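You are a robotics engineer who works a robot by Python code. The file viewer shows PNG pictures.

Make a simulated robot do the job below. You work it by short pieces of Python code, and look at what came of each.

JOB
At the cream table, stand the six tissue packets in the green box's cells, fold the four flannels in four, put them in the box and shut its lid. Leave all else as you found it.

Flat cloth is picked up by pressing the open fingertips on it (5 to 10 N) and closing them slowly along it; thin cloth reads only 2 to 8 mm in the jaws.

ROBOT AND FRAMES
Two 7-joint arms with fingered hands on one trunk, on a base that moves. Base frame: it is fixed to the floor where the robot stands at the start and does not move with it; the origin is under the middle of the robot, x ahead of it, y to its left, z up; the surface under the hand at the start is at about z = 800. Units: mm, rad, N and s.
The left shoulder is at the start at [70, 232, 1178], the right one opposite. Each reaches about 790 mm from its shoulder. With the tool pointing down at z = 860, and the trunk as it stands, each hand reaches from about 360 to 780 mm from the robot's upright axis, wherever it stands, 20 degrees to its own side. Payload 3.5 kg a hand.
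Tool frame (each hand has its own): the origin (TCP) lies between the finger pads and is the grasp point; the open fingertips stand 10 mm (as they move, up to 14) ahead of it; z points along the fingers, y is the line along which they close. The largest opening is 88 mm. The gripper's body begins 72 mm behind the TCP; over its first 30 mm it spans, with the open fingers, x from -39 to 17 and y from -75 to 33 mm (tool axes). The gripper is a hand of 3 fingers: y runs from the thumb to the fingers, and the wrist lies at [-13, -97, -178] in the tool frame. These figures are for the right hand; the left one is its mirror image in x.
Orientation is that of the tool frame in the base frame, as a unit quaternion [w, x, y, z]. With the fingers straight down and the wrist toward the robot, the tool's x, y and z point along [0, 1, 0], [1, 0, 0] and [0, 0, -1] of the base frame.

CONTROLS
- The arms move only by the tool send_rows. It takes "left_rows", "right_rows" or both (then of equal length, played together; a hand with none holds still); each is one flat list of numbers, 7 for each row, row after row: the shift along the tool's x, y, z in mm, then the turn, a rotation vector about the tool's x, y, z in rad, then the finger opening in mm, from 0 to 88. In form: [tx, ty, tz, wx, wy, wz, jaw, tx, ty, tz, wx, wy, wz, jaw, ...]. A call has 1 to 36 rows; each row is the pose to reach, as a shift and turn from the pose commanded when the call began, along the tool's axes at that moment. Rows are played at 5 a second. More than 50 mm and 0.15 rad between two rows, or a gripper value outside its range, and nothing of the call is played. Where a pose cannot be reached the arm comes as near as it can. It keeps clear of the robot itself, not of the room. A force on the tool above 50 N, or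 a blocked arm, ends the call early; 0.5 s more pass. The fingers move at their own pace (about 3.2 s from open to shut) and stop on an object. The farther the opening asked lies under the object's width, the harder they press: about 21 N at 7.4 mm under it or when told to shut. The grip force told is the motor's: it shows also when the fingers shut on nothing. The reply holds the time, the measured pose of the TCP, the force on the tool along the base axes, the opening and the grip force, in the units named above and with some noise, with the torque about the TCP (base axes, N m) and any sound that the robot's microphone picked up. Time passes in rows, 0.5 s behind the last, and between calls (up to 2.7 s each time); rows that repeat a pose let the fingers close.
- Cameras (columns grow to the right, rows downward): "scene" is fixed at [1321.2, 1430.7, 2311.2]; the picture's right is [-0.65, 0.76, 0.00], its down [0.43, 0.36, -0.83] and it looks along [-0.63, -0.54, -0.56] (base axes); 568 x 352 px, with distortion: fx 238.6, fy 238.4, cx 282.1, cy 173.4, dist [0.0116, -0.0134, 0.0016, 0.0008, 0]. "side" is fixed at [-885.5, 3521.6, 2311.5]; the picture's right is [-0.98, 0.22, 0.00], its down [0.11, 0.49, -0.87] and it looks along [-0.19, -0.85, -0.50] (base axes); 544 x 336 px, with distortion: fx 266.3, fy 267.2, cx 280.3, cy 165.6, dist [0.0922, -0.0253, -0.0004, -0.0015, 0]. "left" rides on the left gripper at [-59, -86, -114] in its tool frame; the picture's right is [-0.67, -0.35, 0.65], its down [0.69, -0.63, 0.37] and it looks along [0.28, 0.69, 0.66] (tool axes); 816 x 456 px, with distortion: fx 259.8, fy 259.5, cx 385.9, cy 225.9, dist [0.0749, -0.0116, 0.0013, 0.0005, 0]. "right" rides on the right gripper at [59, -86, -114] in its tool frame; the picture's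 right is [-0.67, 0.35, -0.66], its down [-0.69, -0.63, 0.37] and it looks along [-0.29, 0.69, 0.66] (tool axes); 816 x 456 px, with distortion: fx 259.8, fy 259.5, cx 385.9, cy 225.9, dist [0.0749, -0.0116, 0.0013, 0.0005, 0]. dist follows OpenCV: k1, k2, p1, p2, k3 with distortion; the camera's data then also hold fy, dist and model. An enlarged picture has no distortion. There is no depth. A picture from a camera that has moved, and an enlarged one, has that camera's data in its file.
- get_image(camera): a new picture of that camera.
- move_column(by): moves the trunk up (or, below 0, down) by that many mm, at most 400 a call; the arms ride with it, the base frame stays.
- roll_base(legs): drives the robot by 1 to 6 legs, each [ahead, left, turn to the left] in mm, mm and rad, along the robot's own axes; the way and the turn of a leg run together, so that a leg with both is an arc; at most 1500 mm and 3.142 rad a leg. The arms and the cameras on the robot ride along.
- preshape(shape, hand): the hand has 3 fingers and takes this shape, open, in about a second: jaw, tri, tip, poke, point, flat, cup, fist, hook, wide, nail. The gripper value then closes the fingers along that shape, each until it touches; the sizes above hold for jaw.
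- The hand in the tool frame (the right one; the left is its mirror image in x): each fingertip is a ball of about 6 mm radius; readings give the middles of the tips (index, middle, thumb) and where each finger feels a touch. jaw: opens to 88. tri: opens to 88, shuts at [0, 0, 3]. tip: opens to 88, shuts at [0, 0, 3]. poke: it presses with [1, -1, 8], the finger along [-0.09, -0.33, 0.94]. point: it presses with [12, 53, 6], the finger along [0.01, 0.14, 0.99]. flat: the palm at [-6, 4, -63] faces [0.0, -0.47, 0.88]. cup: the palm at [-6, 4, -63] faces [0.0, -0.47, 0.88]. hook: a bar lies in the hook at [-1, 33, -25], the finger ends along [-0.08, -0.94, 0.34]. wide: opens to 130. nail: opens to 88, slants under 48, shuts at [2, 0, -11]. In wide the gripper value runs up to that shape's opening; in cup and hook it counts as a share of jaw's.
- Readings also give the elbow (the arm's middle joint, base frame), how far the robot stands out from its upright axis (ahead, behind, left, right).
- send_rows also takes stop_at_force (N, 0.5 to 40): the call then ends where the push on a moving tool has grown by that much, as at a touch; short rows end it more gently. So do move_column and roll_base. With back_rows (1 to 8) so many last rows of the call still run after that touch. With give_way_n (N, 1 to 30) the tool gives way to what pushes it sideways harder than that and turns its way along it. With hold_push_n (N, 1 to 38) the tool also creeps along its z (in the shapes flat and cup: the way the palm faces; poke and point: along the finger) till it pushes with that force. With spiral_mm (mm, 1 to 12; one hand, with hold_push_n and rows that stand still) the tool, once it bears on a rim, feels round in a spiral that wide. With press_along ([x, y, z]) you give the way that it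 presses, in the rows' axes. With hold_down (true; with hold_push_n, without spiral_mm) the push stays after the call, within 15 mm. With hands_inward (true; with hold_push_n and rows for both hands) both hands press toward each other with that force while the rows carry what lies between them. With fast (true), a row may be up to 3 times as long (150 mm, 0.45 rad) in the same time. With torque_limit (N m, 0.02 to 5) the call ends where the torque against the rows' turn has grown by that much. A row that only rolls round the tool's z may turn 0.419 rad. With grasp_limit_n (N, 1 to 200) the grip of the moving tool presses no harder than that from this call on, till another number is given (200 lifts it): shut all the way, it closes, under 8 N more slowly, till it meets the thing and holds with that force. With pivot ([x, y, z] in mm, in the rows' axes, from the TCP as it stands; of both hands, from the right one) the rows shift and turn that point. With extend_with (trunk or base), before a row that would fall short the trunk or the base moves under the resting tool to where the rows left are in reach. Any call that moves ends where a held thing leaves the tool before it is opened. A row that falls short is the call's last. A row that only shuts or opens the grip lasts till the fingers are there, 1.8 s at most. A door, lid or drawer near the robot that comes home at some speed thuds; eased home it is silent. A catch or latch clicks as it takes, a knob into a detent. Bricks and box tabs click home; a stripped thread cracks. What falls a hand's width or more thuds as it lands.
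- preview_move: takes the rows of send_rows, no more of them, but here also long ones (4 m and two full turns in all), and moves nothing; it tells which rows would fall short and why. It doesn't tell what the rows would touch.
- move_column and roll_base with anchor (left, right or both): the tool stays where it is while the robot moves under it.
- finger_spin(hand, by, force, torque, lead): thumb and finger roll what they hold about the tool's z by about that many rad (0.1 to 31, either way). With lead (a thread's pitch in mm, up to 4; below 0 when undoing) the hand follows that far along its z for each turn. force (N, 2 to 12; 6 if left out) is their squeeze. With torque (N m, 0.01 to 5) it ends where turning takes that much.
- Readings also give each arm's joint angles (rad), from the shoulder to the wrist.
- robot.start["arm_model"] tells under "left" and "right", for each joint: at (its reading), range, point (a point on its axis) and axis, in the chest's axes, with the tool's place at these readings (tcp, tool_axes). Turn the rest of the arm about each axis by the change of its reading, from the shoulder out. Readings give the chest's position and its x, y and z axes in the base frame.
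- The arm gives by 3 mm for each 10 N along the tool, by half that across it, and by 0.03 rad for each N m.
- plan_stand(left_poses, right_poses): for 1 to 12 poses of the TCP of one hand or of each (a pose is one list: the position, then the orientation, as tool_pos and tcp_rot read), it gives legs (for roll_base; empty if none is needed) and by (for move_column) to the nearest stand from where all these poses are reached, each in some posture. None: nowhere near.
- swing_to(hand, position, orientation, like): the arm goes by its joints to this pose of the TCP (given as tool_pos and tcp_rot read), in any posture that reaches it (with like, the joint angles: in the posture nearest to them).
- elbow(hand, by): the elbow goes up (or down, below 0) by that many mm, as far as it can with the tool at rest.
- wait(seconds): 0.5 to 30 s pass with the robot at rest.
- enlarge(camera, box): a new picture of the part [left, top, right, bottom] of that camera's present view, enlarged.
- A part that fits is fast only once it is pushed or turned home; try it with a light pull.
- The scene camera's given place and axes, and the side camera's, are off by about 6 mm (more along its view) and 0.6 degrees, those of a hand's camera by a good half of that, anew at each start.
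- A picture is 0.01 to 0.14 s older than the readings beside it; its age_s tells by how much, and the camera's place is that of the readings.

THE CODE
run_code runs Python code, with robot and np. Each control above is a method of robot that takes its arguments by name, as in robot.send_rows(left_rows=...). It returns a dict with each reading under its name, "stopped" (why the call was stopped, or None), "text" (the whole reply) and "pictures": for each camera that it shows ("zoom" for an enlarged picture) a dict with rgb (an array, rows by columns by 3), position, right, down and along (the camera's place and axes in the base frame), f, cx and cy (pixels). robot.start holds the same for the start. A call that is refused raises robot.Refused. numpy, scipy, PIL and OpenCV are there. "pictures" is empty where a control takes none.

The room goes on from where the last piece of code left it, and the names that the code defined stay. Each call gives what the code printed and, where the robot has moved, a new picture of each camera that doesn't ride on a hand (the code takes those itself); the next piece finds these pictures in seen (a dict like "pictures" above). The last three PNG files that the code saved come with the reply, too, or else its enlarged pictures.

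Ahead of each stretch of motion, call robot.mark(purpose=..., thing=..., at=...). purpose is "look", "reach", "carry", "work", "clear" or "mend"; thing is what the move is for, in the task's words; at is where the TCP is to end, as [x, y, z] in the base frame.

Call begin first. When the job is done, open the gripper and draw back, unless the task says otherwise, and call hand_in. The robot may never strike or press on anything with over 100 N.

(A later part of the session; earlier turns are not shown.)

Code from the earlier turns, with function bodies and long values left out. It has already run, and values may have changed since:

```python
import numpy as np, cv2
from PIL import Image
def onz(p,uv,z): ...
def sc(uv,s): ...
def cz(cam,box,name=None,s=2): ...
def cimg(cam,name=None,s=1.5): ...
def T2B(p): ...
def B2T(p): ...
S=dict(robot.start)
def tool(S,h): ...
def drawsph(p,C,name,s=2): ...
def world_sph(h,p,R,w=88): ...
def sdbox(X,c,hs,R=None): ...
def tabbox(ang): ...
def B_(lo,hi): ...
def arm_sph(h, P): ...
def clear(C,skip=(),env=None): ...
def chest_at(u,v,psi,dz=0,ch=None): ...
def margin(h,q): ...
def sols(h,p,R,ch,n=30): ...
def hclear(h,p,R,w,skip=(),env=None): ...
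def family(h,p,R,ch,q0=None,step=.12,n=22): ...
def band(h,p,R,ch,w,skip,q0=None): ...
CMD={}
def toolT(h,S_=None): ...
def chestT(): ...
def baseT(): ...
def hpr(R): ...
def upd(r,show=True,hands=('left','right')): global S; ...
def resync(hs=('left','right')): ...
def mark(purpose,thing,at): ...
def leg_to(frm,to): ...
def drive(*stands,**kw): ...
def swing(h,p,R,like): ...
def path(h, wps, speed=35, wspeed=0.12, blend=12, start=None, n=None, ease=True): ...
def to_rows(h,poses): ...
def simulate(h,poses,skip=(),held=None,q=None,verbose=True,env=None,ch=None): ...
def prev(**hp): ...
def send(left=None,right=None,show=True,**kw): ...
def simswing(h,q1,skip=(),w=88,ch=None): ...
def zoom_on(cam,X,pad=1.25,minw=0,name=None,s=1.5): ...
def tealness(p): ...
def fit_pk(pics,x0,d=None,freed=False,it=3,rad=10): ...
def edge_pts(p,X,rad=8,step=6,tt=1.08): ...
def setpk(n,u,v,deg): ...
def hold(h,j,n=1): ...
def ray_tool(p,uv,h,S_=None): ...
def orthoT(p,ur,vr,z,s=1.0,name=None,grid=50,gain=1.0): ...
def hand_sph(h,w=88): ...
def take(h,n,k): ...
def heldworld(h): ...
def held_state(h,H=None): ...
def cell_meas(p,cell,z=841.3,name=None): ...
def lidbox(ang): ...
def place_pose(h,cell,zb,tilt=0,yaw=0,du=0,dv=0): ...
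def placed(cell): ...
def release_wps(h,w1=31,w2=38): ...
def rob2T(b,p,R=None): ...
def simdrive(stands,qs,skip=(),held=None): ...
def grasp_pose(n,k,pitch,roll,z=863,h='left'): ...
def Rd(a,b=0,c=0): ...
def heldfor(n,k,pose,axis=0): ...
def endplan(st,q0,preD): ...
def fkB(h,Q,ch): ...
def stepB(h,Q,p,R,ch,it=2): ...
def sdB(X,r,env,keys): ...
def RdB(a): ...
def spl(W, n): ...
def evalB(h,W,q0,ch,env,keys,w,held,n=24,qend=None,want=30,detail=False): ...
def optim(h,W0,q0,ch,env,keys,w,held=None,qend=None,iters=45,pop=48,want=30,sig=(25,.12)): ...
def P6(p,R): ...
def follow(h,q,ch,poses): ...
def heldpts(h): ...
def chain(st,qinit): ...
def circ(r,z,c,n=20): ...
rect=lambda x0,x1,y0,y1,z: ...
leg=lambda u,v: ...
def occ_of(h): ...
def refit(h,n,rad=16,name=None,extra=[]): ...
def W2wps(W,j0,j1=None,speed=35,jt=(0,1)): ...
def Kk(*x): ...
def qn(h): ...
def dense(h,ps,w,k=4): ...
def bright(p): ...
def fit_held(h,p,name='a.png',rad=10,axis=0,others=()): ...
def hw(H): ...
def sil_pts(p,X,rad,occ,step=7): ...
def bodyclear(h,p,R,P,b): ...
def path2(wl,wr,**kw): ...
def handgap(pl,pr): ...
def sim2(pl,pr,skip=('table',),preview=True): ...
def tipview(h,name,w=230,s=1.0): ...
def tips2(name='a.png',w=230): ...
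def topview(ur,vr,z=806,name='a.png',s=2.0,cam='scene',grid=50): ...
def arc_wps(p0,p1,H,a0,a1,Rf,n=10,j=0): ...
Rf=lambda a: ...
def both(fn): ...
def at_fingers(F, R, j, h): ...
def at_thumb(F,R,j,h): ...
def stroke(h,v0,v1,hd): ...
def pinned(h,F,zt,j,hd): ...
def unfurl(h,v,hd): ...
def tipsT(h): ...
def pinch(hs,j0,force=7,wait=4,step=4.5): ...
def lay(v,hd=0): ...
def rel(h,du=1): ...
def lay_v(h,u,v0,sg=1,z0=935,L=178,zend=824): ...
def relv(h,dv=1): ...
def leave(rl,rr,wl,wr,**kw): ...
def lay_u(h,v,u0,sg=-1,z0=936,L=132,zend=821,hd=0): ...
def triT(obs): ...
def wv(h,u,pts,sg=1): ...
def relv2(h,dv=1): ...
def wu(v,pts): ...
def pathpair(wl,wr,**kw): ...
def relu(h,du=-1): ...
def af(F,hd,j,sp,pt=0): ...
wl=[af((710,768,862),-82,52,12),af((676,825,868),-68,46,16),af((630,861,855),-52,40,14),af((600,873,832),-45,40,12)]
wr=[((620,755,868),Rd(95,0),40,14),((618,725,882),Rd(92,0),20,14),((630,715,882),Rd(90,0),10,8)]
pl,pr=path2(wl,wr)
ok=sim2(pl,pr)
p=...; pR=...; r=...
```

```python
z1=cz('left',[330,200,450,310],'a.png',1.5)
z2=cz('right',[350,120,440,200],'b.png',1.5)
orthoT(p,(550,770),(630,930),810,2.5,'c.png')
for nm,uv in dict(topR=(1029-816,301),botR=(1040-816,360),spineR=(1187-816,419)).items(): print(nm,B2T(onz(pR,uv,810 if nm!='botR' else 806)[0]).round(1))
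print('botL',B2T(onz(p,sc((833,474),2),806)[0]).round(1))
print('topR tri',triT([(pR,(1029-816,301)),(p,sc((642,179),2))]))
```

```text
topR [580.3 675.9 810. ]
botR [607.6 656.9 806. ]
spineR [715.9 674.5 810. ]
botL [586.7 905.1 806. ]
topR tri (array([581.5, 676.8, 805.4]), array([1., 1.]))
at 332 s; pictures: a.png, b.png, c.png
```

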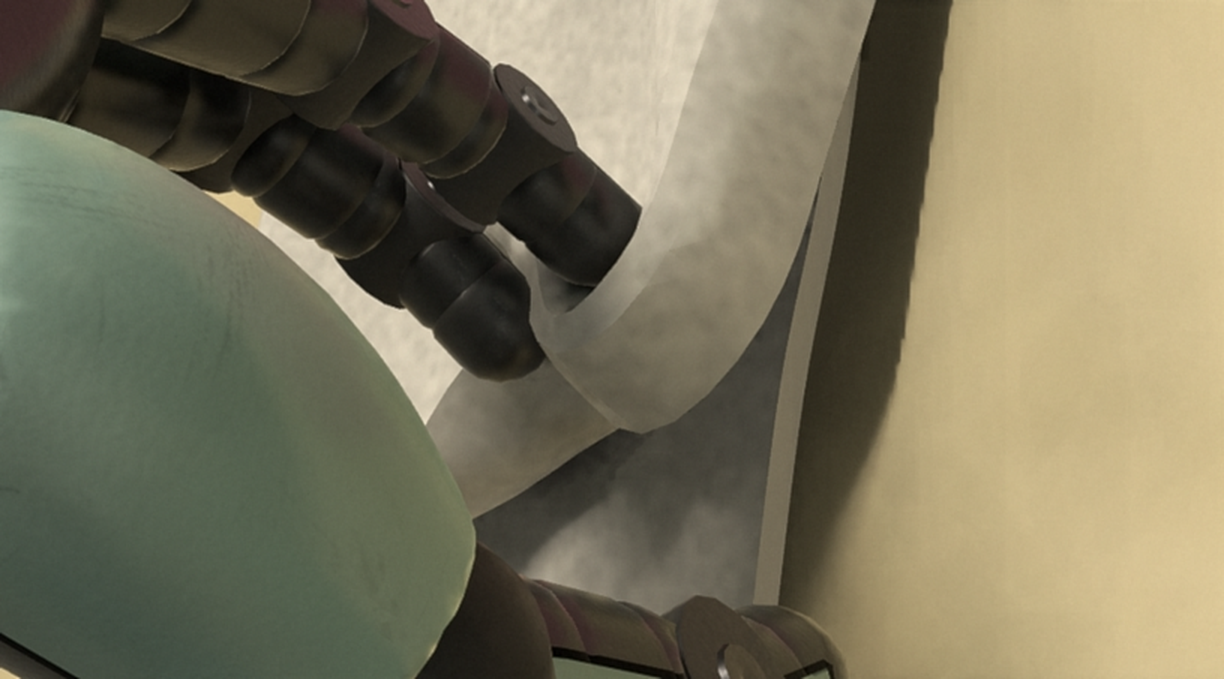

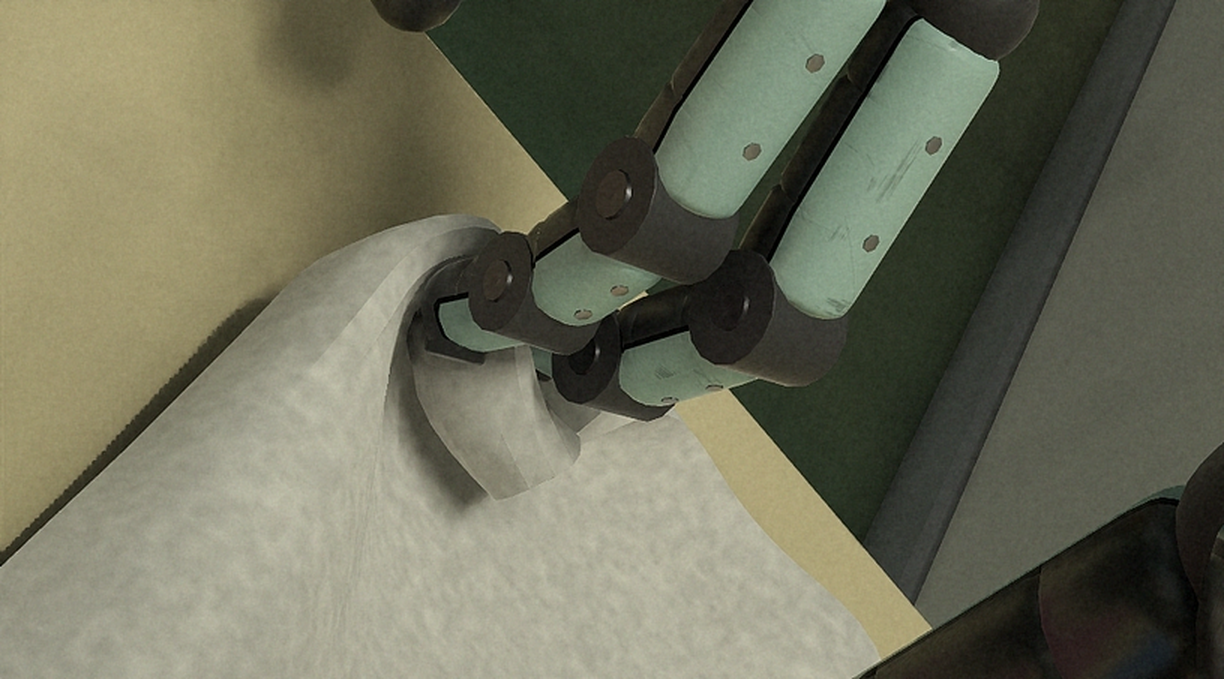

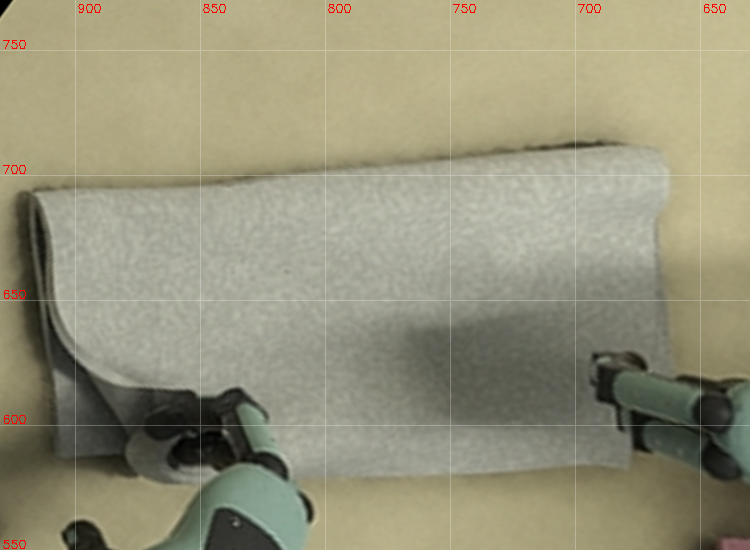

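```python
def pinch2(hs,j0,force=7,wait=3,step=4.5,limit=11):
    js=[j0]*wait+list(np.arange(j0-step,0,-step))+[0,0]
    r=send(**{h:[(CMD[h][0],CMD[h][1],j) for j in js] for h in hs},hold_push_n=force,grasp_limit_n=limit)
    for h in hs:
        CMD[h][0]=CMD[h][0]+CMD[h][1][:,2]*2.8; print(h,'tips',tipsT(h).tolist())
    return r
pr=path('right',[((591,701,838),Rd(90,0),26,26),((590.5,701,818),Rd(90,0),26,12)])
simulate('right',pr,('table',)); rr_=prev(right=pr); print(handgap([CMD['left']]*len(pr),pr))
if 'short' not in rr_['text']:
    mark('mend','white flannel',(590,701,811))
    r=send(right=pr,show=False)
    if not r['stopped']: pinch2(('right',),26,7)
z2=cz('right',[200,200,480,420],'a.png',1.5)
p=cz('scene',[210,255,270,305],'b.png',2)
p2=zoom_on('side',T2B([[560,640,800],[760,920,860],[560,920,800],[760,640,860]]),name='c.png',s=2,pad=1.1)
```

```text
sim right: n=5 hand (389.2, 'bl', 20, 4) arm (210.2, 'bl', 5, 4) held (1000000000.0,) ikerr 0.0 margin 0.73 q [ 0.99  0.78 -1.07  1.76  1.75 -1.11 -0.28] el [ 453.  361. 1026.]
preview: every row is in reach 
96
t 336.9 stopped: None | base [161.808 750.176   0.   ] chest z 1156.3
   left_mean force : [1.42, -1.66, -1.26]
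   right_mean force : [0.35, 0.92, 4.42]
   right joints allow a turn about the tool's z of : [2.443, -3.84]
  right [590.6 702.1 811.4] [90.4  0.4  0.2] w 9.7 gf 11.8 F [-0.5  1.9  6. ] q [ 0.98  0.77 -1.07  1.75  1.74 -1.1  -0.3 ] el [ 450.  361. 1022.]
   off target [ 0.1  1.1 -6.6] [0.008 0.003 0.008]
right tips [[585.2, 708.4, 809.4], [600.2, 712.5, 809.8], [590.9, 700.2, 812.5]]
at 337 s; pictures: scene, side, a.png, b.png, c.png
```

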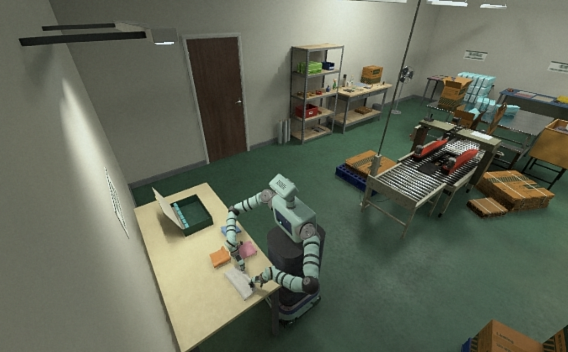

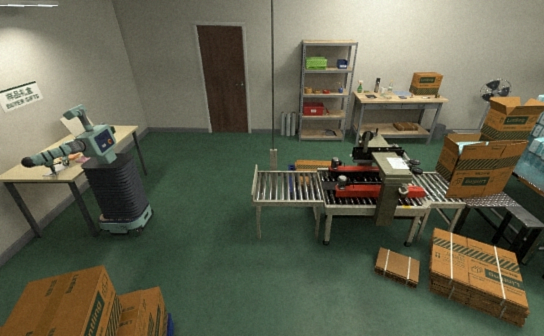

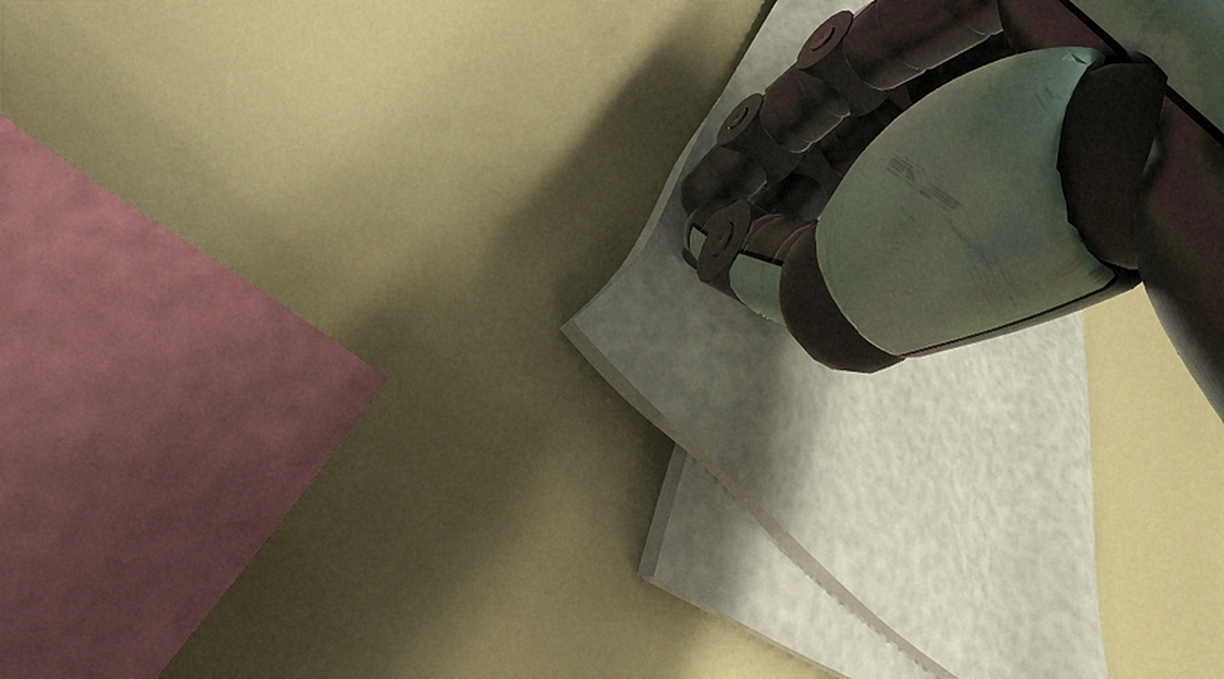

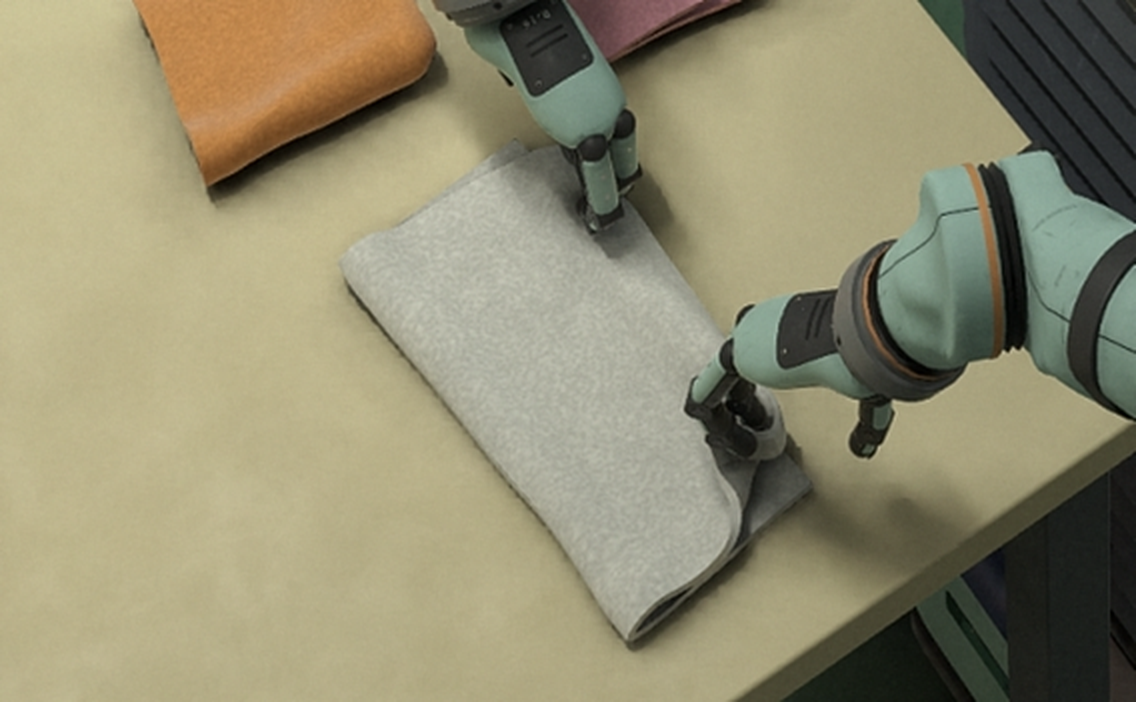

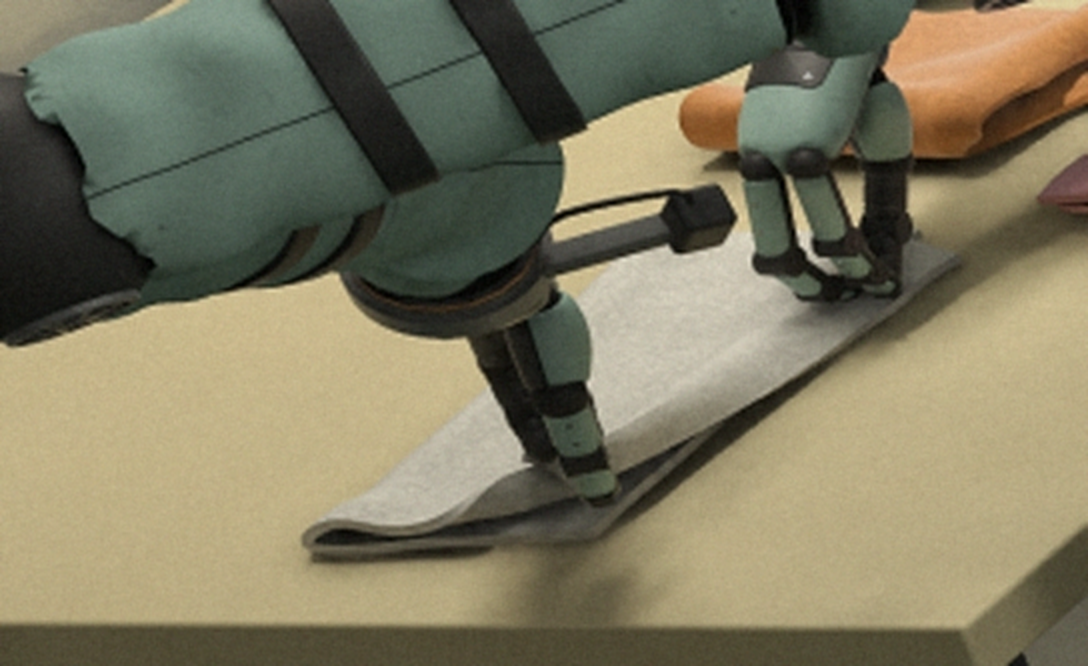

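```python
pR=cimg('right')
orthoT(pR,(560,660),(640,760),806,6,'a.png',grid=10)
orthoT(p,(550,770),(630,930),810,2.5,'c.png')
print('topR',B2T(onz(z2,sc((563,328),1.5),806.5)[0]).round(1),'botR',B2T(onz(z2,sc((652,572),1.5),806.3)[0]).round(1),'bot edge',B2T(onz(z2,sc((684,450),1.5),806.3)[0]).round(1))
print('botL',B2T(onz(p,sc((813,486),2),806)[0]).round(1))
```

```text
topR [576.1 672.4 806.5] botR [608.3 652.5 806.3] bot edge [604.9 669.9 806.3]
botL [584.4 899.3 806. ]
at 337 s; pictures: a.png, c.png
```

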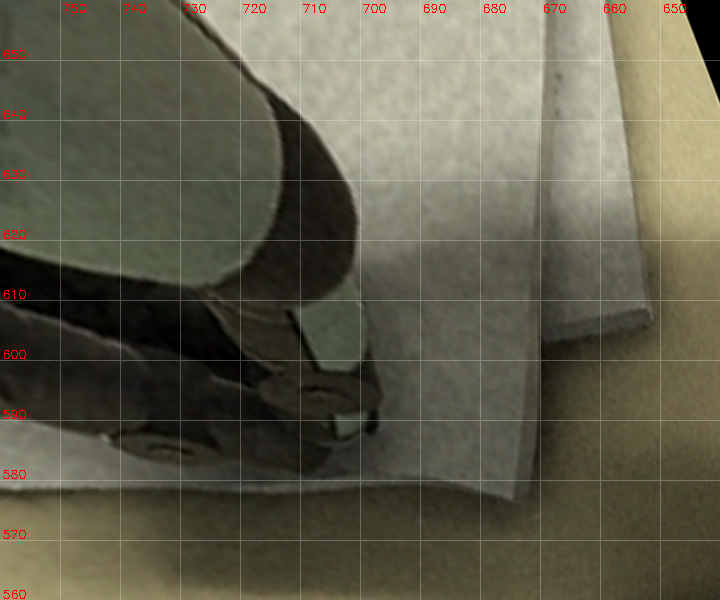

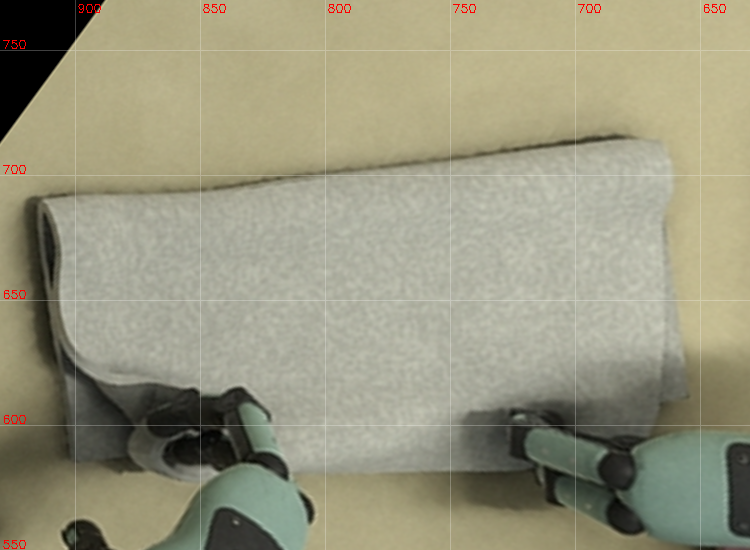

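```python
R_=Rd(90,2.5)
pr=[(np.array([590,702.5,817]),Rd(90,1),10),(np.array([588,704,820]),Rd(90,2),22),(np.array([586,705,821]),R_,32),(np.array([585.5,705.5,820]),R_,38),(np.array([585.5,705.5,819]),R_,38),(np.array([585.5,705.5,818]),R_,38)]
mark('mend','white flannel',(585,705,811))
r=send(right=pr,show=False,grasp_limit_n=200)
print(S['right_gripper_width'] if 'right_gripper_width' in S else '',tipsT('right'))
pinch2(('right',),38,8,wait=4,limit=200)
z2=cz('right',[200,200,480,420],'a.png',1.5)
p=cz('scene',[210,255,270,305],'b.png',2)
p2=zoom_on('side',T2B([[560,640,800],[760,920,860],[560,920,800],[760,640,860]]),name='c.png',s=2,pad=1.1)
```

```text
[[581.3 729.5 816.7]
 [596.3 728.4 814.7]
 [585.5 679.4 815.2]]
t 343.5 stopped: None | base [161.808 750.176   0.   ] chest z 1156.2
   left_mean force : [1.36, -2.01, -1.44]
   right_mean force : [-0.2, 0.97, 6.51]
   right joints allow a turn about the tool's z of : [2.443, -3.84]
  right [585.1 705.8 811.3] [89.7  2.3  0. ] w 8.3 gf 20.7 F [-0.   1.1  6.9] q [ 0.95  0.78 -1.06  1.78  1.72 -1.06 -0.3 ] el [ 445.  358. 1017.]
   off target [-0.4  0.3 -6.7] [-0.003  0.001 -0.004]
right tips [[583.5, 714.1, 808.9], [594.9, 716.4, 809.5], [586.3, 701.7, 810.1]]
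at 344 s; pictures: scene, side, a.png, b.png, c.png
```

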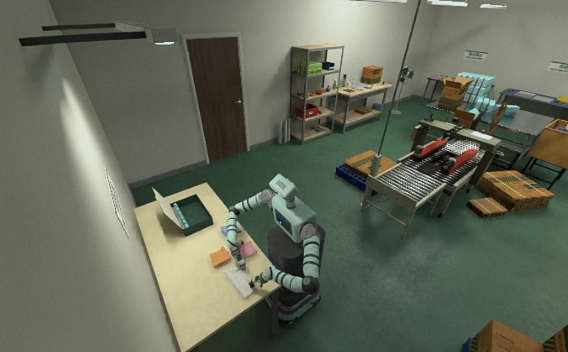

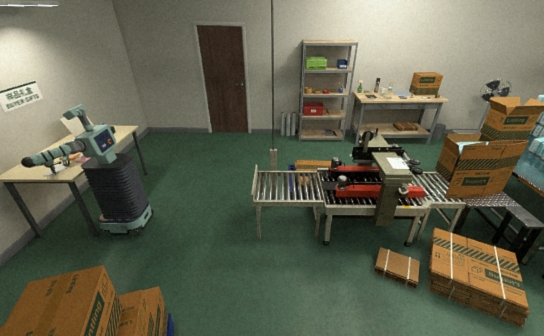

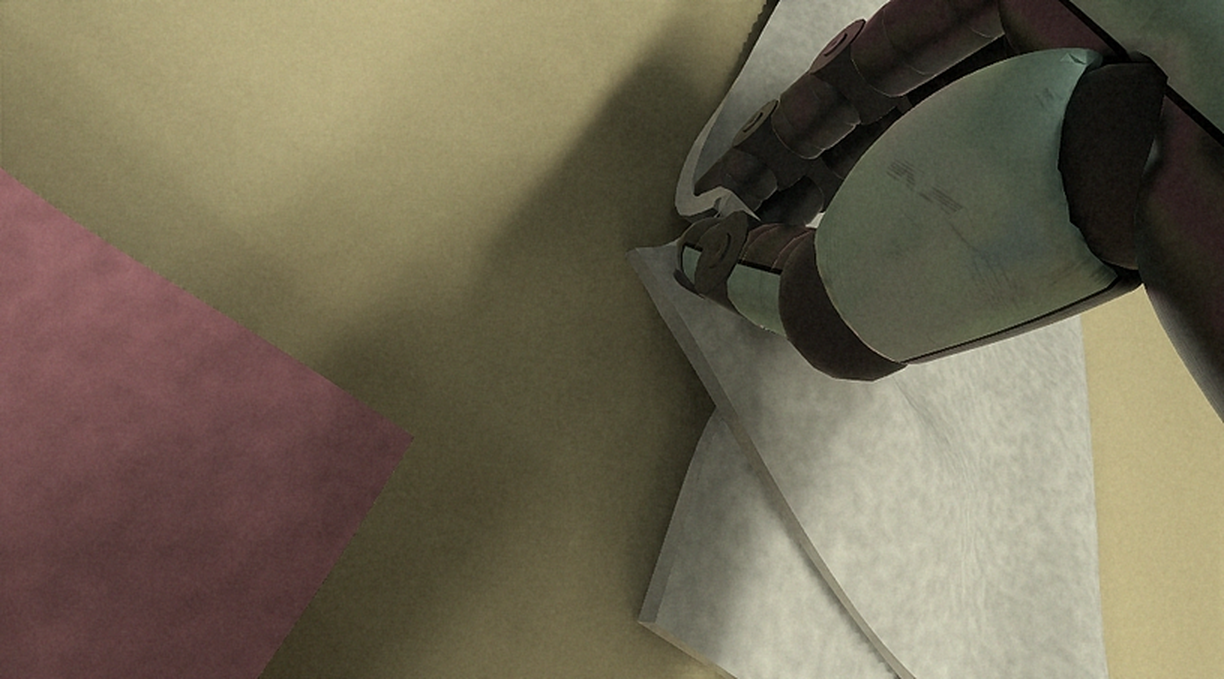

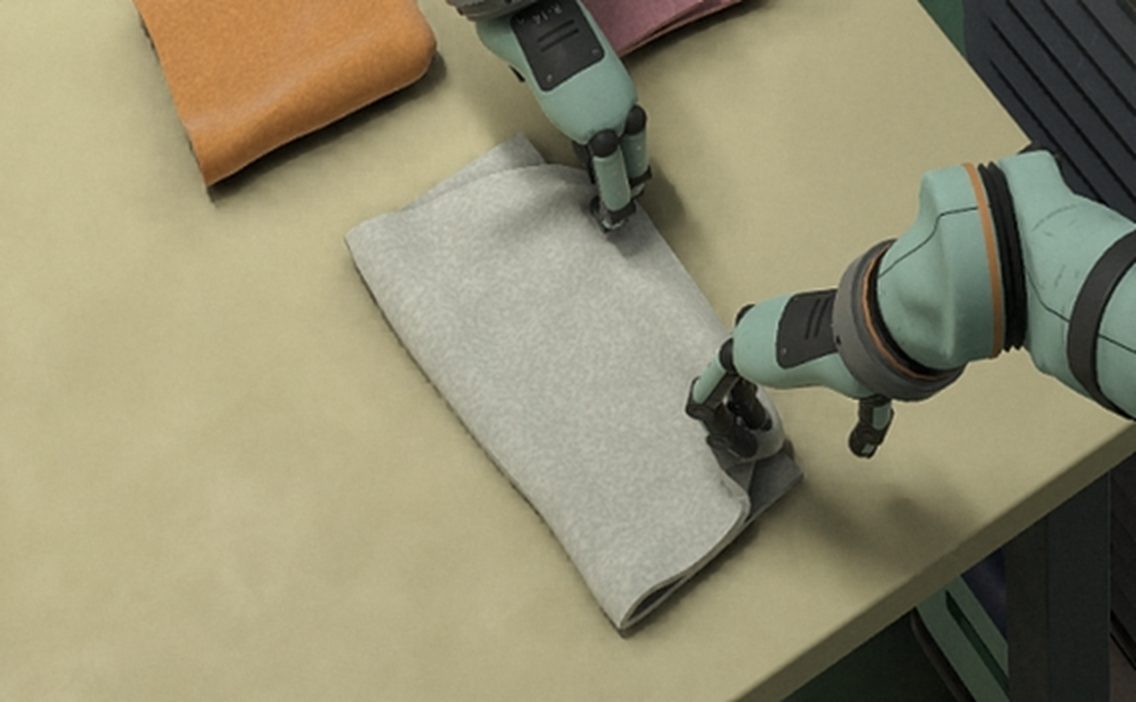

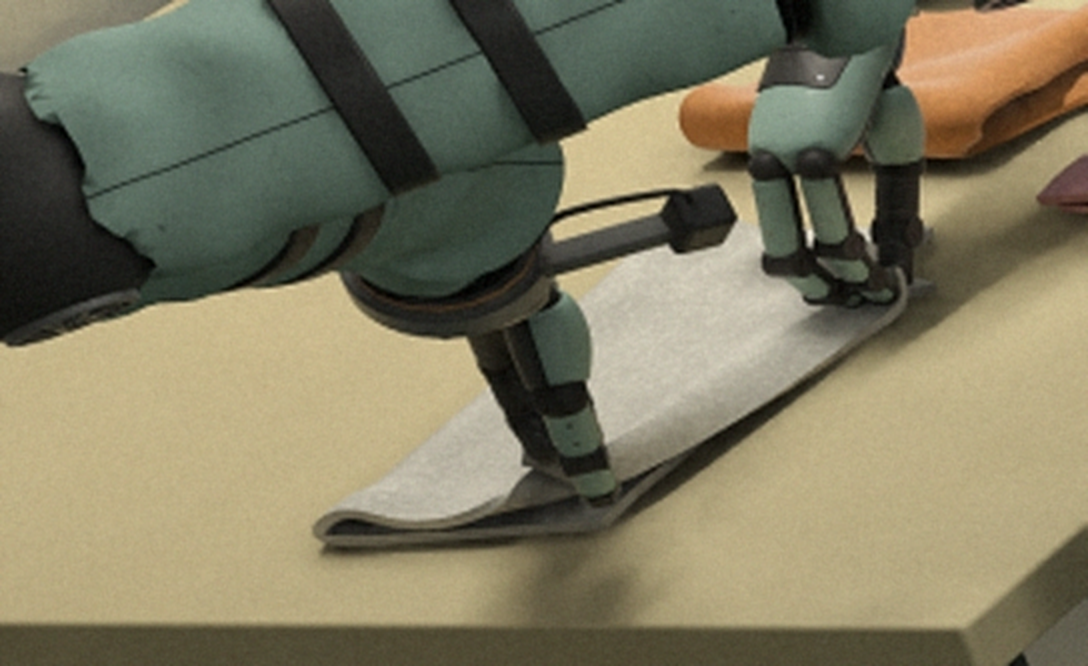

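```python
wl=[af((605,869,848),-45,40,12),af((632,864,886),-45,40,15),af((680,859,902),-45,40,16),af((708,857,901),-45,40,12)]
wr=[((592,705,833),Rd(90,2),0),((630,700,884),Rd(90,0),0),((690,695,911),Rd(90,0),0),((726,693,911),Rd(90,0),0)]
wr=[w+(14,) for w in wr]
def pathpair_r(wl,wr,**kw):
    pr=path('right',wr,**kw); pa,pb=CMD['right'][0],CMD['left'][0]; w2=[]
    for a_,b_ in zip(wr,wl):
        la=np.linalg.norm(np.array(a_[0])-pa); lb=np.linalg.norm(np.array(b_[0])-pb); pa,pb=np.array(a_[0],float),np.array(b_[0],float)
        w2.append((b_[0],b_[1],b_[2],a_[3]*max(lb,1e-3)/max(la,1e-3)))
    return path('left',w2,n=len(pr),**kw),pr
pl,pr=pathpair_r(wl,wr)
ok=sim2(pl,pr)
fp=lambda q: q[0]+q[1]@np.array([2,26,3.])
print([round(float(np.linalg.norm(fp(a_)-b_[0]))) for a_,b_ in zip(pl,pr)])
if ok and handgap(pl,pr)>15:
    mark('mend','white flannel',(717,775,906))
    send(pl,pr)
pL=cimg('left');pR=cimg('right'); Image.fromarray(np.hstack([pL['rgb'],pR['rgb']])).save('a.png')
p=cz('scene',[200,250,270,305],'b.png',2)
p2=zoom_on('side',T2B([[560,640,800],[760,920,920],[560,920,800],[760,640,920]]),name='c.png',s=2,pad=1.1)
```

```text
sim left: n=15 hand (386.0, 'wall', 10, 14) arm (462.9, 'wall', 10, 14) held (1000000000.0,) ikerr 0.0 margin 0.34 q [ 1.56  1.07 -1.62  1.82  1.46 -0.68  0.65] el [ 474. 1169. 1188.]
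sim right: n=15 hand (331.0, 'wall', 20, 14) arm (208.9, 'bl', 5, 0) held (1000000000.0,) ikerr 0.0 margin 0.7 q [ 1.29  0.63 -0.98  1.18  2.16 -1.4  -0.52] el [ 508.  424. 1087.]
hand gap 96
['every row is in reach']
[168, 166, 165, 165, 164, 164, 164, 164, 164, 164, 164, 165, 165, 165, 165]
t 347.1 stopped: None | base [161.808 750.176   0.   ] chest z 1157.3
   left joints allow a turn about the tool's z of : [0.0, -1.745]
   right joints allow a turn about the tool's z of : [2.618, -0.698]
  left [687.9 874.2 904.5] [-45.2   0.    0.1] w 40.5 gf 0.1 F [ 0.9 -1.  -0.4] q [ 1.56  1.08 -1.63  1.84  1.44 -0.67  0.66] el [ 471. 1170. 1192.]
  right [726.7 691.6 911.1] [90.2 -0.   0. ] w 6.0 gf 20.8 F [-0.7  1.4 -0.3] q [ 1.29  0.64 -0.97  1.2   2.15 -1.41 -0.51] el [ 507.  420. 1088.]
   off target [-0.3  0.2  0.5] [ 0.001 -0.002 -0.004]
   off target [ 0.7 -1.4  0.1] [0.    0.    0.004]
at 347 s; pictures: scene, side, a.png, b.png, c.png
```

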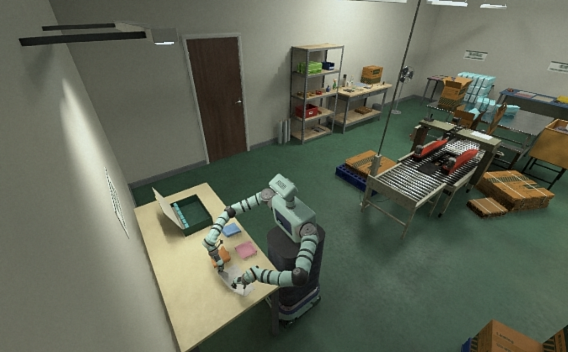

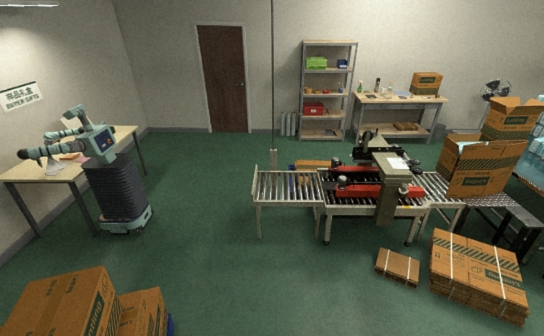

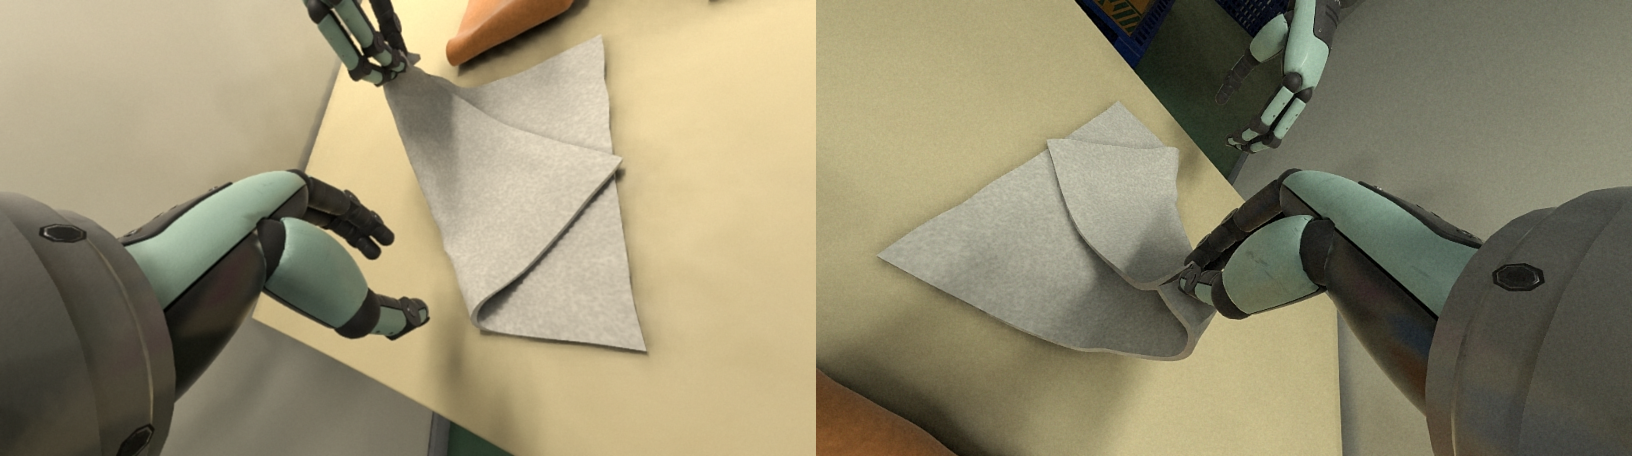

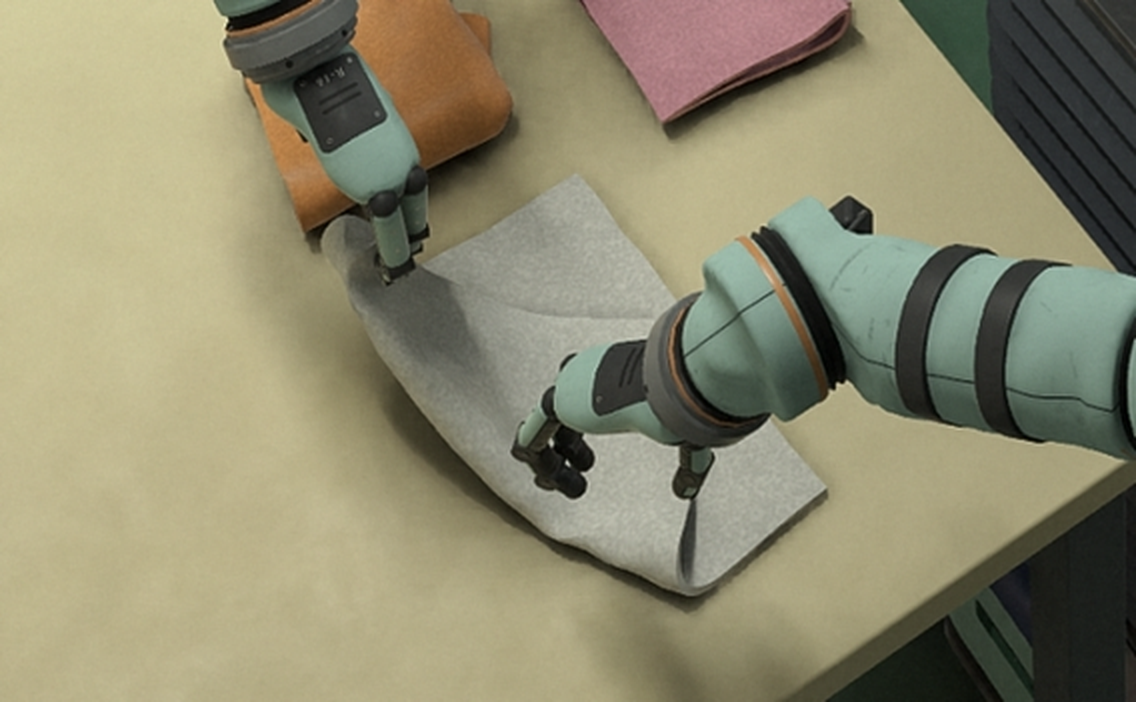

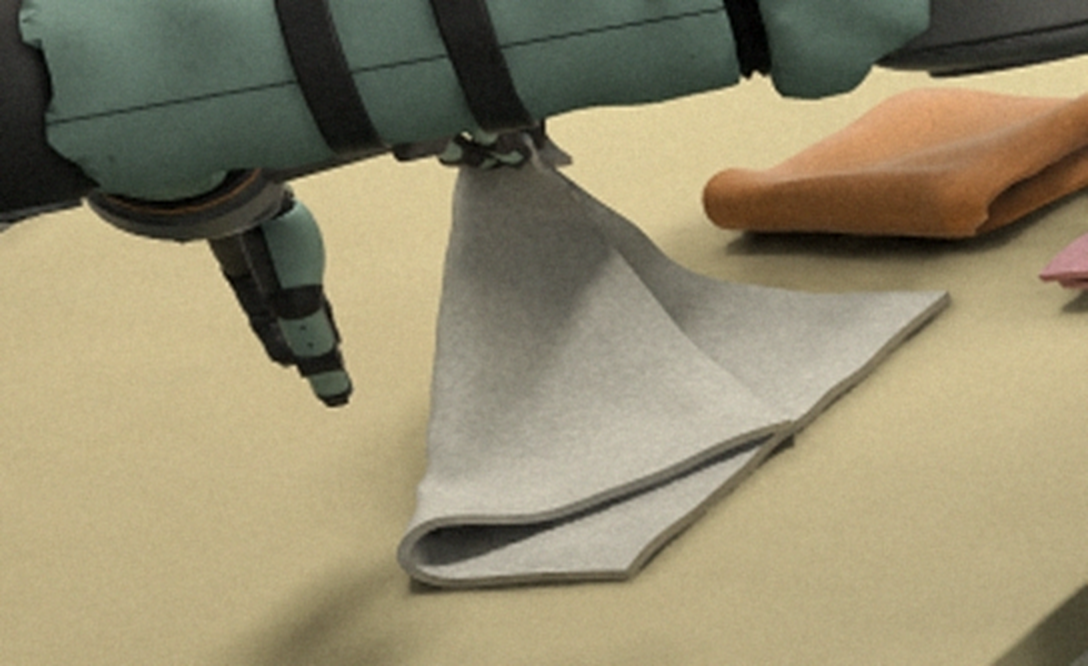

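```python
wr=[((770,686,890),Rd(65,0),0,18),((795,682,848),Rd(45,0),0,14)]
wl=[((640,878,885),Rd(-10,0),38,18),((620,875,850),Rd(5,0),38,14)]
pl,pr=path2(wl,wr)
pe,Re,_=pr[-1]
pr+= [(pe,Re,14),(pe+[0,0,1],Re,26),(pe+[0,0,3],Re,36),(pe+[-2,0,10],Re,38),(pe+[-8,0,24],Re,38),(pe+[-18,-1,36],Rd(42,0),38)]
pl+=[pl[-1]]*6
ok=sim2(pl,pr)
if ok and handgap(pl,pr)>15:
    mark('mend','white flannel',(795,682,848))
    send(pl,pr)
pL=cimg('left');pR=cimg('right'); Image.fromarray(np.hstack([pL['rgb'],pR['rgb']])).save('a.png')
p=cz('scene',[195,250,270,305],'b.png',2)
p2=zoom_on('side',T2B([[560,640,800],[820,920,880],[560,920,800],[820,640,880]]),name='c.png',s=2,pad=1.1)
```

```text
sim left: n=15 hand (389.5, 'wall', 10, 0) arm (471.4, 'wall', 10, 0) held (1000000000.0,) ikerr 0.0 margin 0.39 q [ 1.42  0.92 -1.62  2.12  1.07 -1.58  2.32] el [ 491. 1143. 1136.]
sim right: n=15 hand (279.9, 'wall', 10, 11) arm (267.8, 'bf', 5, 14) held (1000000000.0,) ikerr 0.0 margin 0.74 q [ 1.31  0.69 -1.17  1.31  1.51 -0.98  0.43] el [ 506.  410. 1094.]
hand gap 100
['every row is in reach']
t 351.0 stopped: None | base [161.808 750.176   0.   ] chest z 1155.8
   left joints allow a turn about the tool's z of : [1.047, -0.524]
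   right joints allow a turn about the tool's z of : [2.094, -0.873]
  left [619.9 874.7 850.3] [ 4.8 -0.   0. ] w 39.8 gf 0.1 F [ 0.7  0.4 -0.6] q [ 1.41  0.93 -1.61  2.13  1.07 -1.59  2.31] el [ 488. 1144. 1136.]
  right [777.7 679.7 884.5] [41.9 -0.  -0.2] w 35.7 gf 0.0 F [-0.2 -0.7 -0.5] q [ 1.32  0.7  -1.17  1.33  1.51 -0.98  0.45] el [ 505.  407. 1097.]
   off target [-0.1 -0.3  0.3] [ 0.     0.    -0.004]
   off target [ 0.7 -1.3  0.5] [-0.003 -0.001 -0.003]
at 351 s; pictures: scene, side, a.png, b.png, c.png
```

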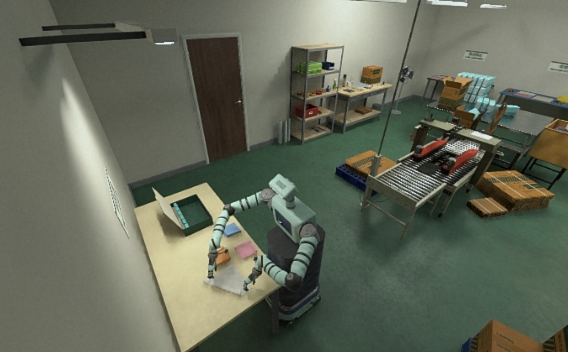

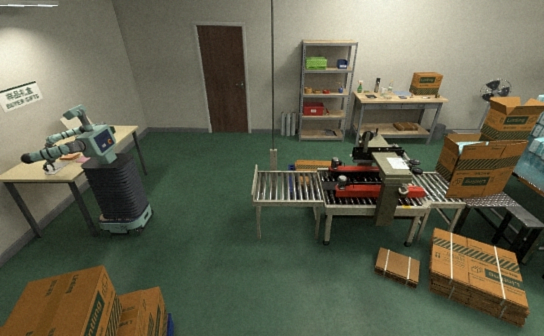

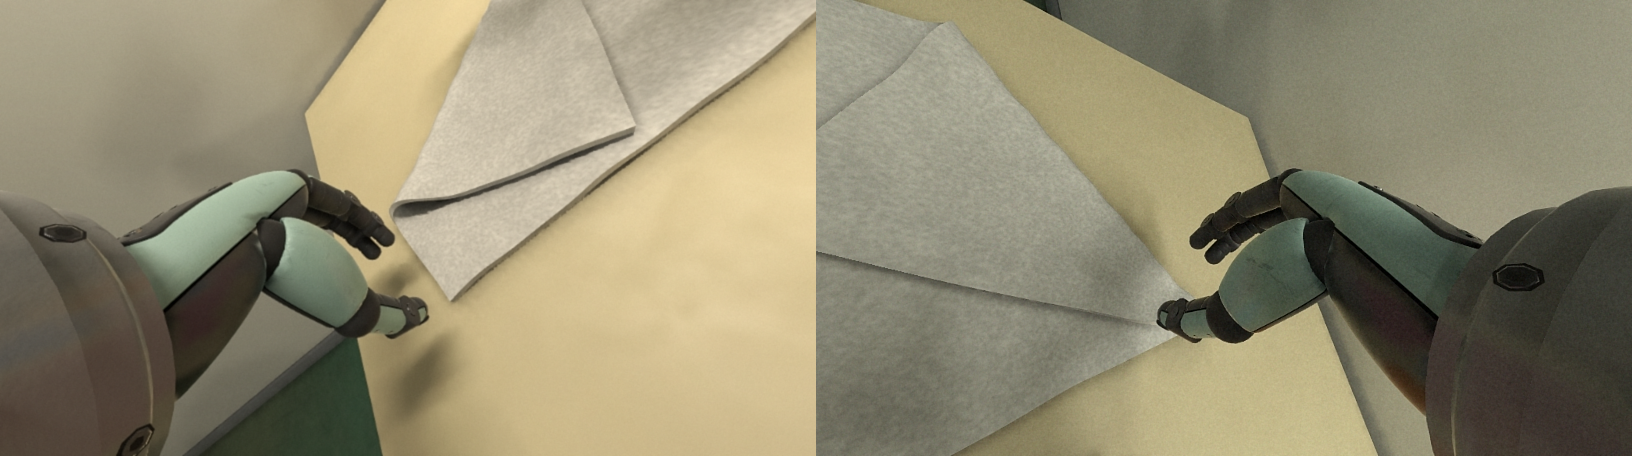

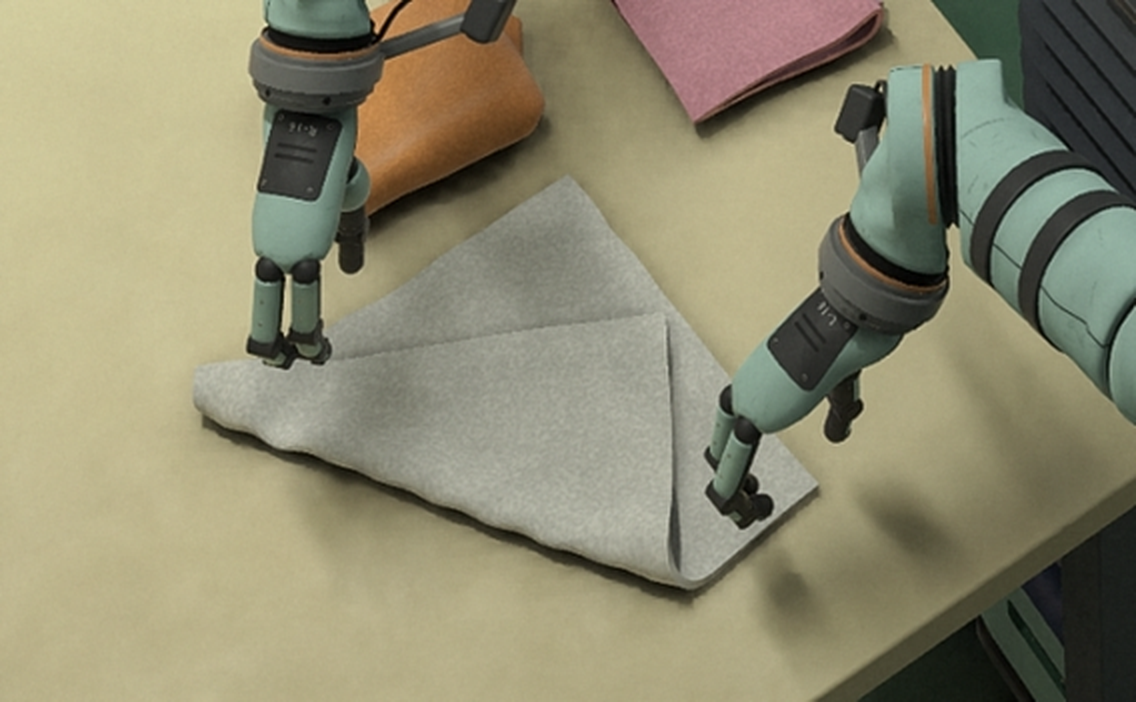

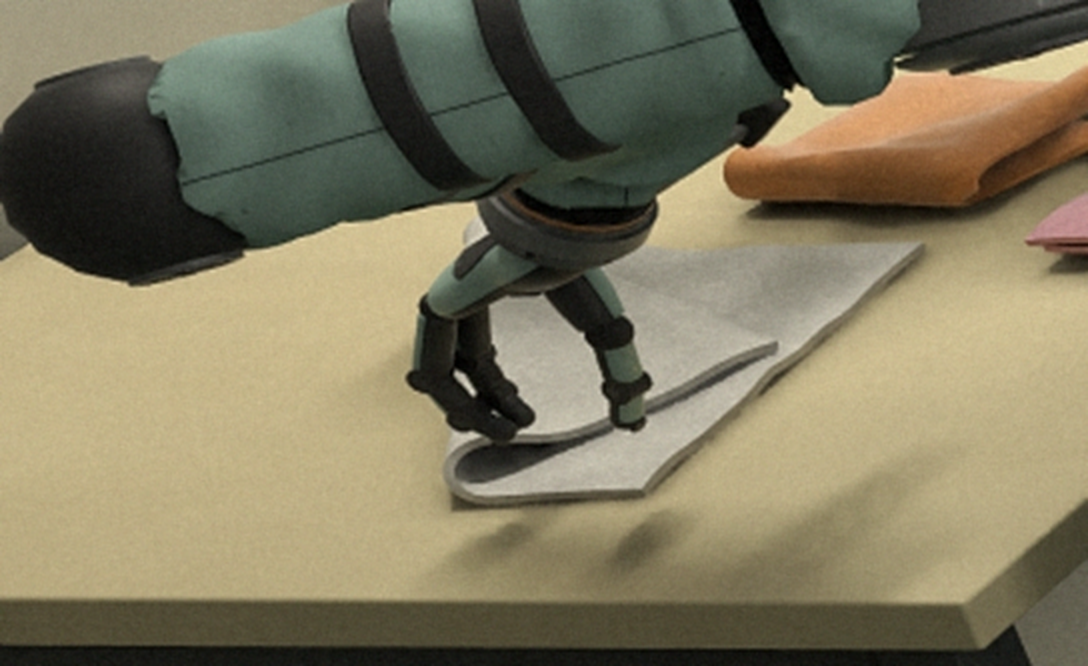

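```python
BL=B2T(onz(p,sc((818,487),2),806.3)[0]); BR=B2T(onz(p,sc((568,176),2),806.3)[0]); TL=B2T(onz(p,sc((665,312),2),812)[0]); FL=B2T(onz(p,sc((678,578),2),815)[0])
print(BL.round(1),BR.round(1),TL.round(1),FL.round(1), B2T(onz(pL,(452,298),806.3)[0]).round(1))
d=(BL-BR)[:2]; Lw=np.linalg.norm(d); d/=Lw; n=np.array([d[1],-d[0]]); hd=np.degrees(np.arctan2(n[1],n[0])); print(Lw,hd)
gl=BL[:2]+33*n-22*d; gr=BR[:2]+33*n+22*d; print(gl,gr)
pl,pr=path2([((*gl,835),Rd(hd,0),36,14),((*gl,818),None,36,10)],[((700,672,875),Rd(25,0),36,30),((*gr,840),Rd(hd,0),36,25),((*gr,818),None,36,12)])
ok=sim2(pl,pr)
if ok and handgap(pl,pr)>15:
    mark('mend','white flannel',(*((gl+gr)/2),811))
    r=send(pl,pr,show=False)
    if not r['stopped']: pinch2(('left','right'),36,7,wait=3,limit=200)
tips2('a.png'); p=cz('scene',[195,250,270,305],'b.png',2)
```

```text
[607.7 870.2 806.3] [627.8 628.8 806.3] [625.3 739.5 812. ] [690.2 874.7 815. ] [605.9 866.5 806.3]
242.23036223537943 4.748459405359136
[642.458 851.009] [658.867 653.459]
sim left: n=9 hand (426.7, 'wall', 5, 6) arm (535.5, 'wall', 10, 6) held (1000000000.0,) ikerr 0.0 margin 0.4 q [ 1.38  0.8  -1.62  1.95  1.02 -1.53  2.27] el [ 501. 1116. 1110.]
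sim right: n=9 hand (308.7, 'wall', 10, 0) arm (221.3, 'bf', 5, 8) held (1000000000.0,) ikerr 0.0 margin 0.59 q [ 1.12  0.8  -1.3   1.89  0.94 -1.48  1.84] el [ 471.  367. 1053.]
hand gap 30
['every row is in reach']
t 358.7 stopped: None | base [161.808 750.176   0.   ] chest z 1157.8
   left_mean force : [1.65, -1.3, 5.84]
   right_mean force : [0.49, -1.16, 5.32]
   left joints allow a turn about the tool's z of : [6.283, -0.698]
   right joints allow a turn about the tool's z of : [1.047, -0.873]
  left [642.  850.5 811.3] [4.8 0.2 0. ] w 6.9 gf 21.5 F [ 1.6 -3.   8.4] q [ 1.36  0.79 -1.63  1.94  0.99 -1.52  2.27] el [ 498. 1115. 1108.]
  right [658.8 652.3 811.2] [4.8 0.2 0.1] w 5.7 gf 21.0 F [0.8 2.7 7. ] q [ 1.07  0.78 -1.27  1.88  0.9  -1.48  1.81] el [ 464.  366. 1043.]
   off target [-0.5 -0.5 -6.7] [ 0.    -0.003  0.   ]
   off target [-0.1 -1.2 -6.8] [ 0.002 -0.004  0.   ]
left tips [[650.1, 849.9, 809.1], [649.1, 860.4, 810.2], [636.6, 851.3, 810.0]]
right tips [[666.0, 656.9, 809.1], [666.4, 643.7, 809.6], [653.6, 652.2, 810.0]]
at 359 s; pictures: scene, side, a.png, b.png
```

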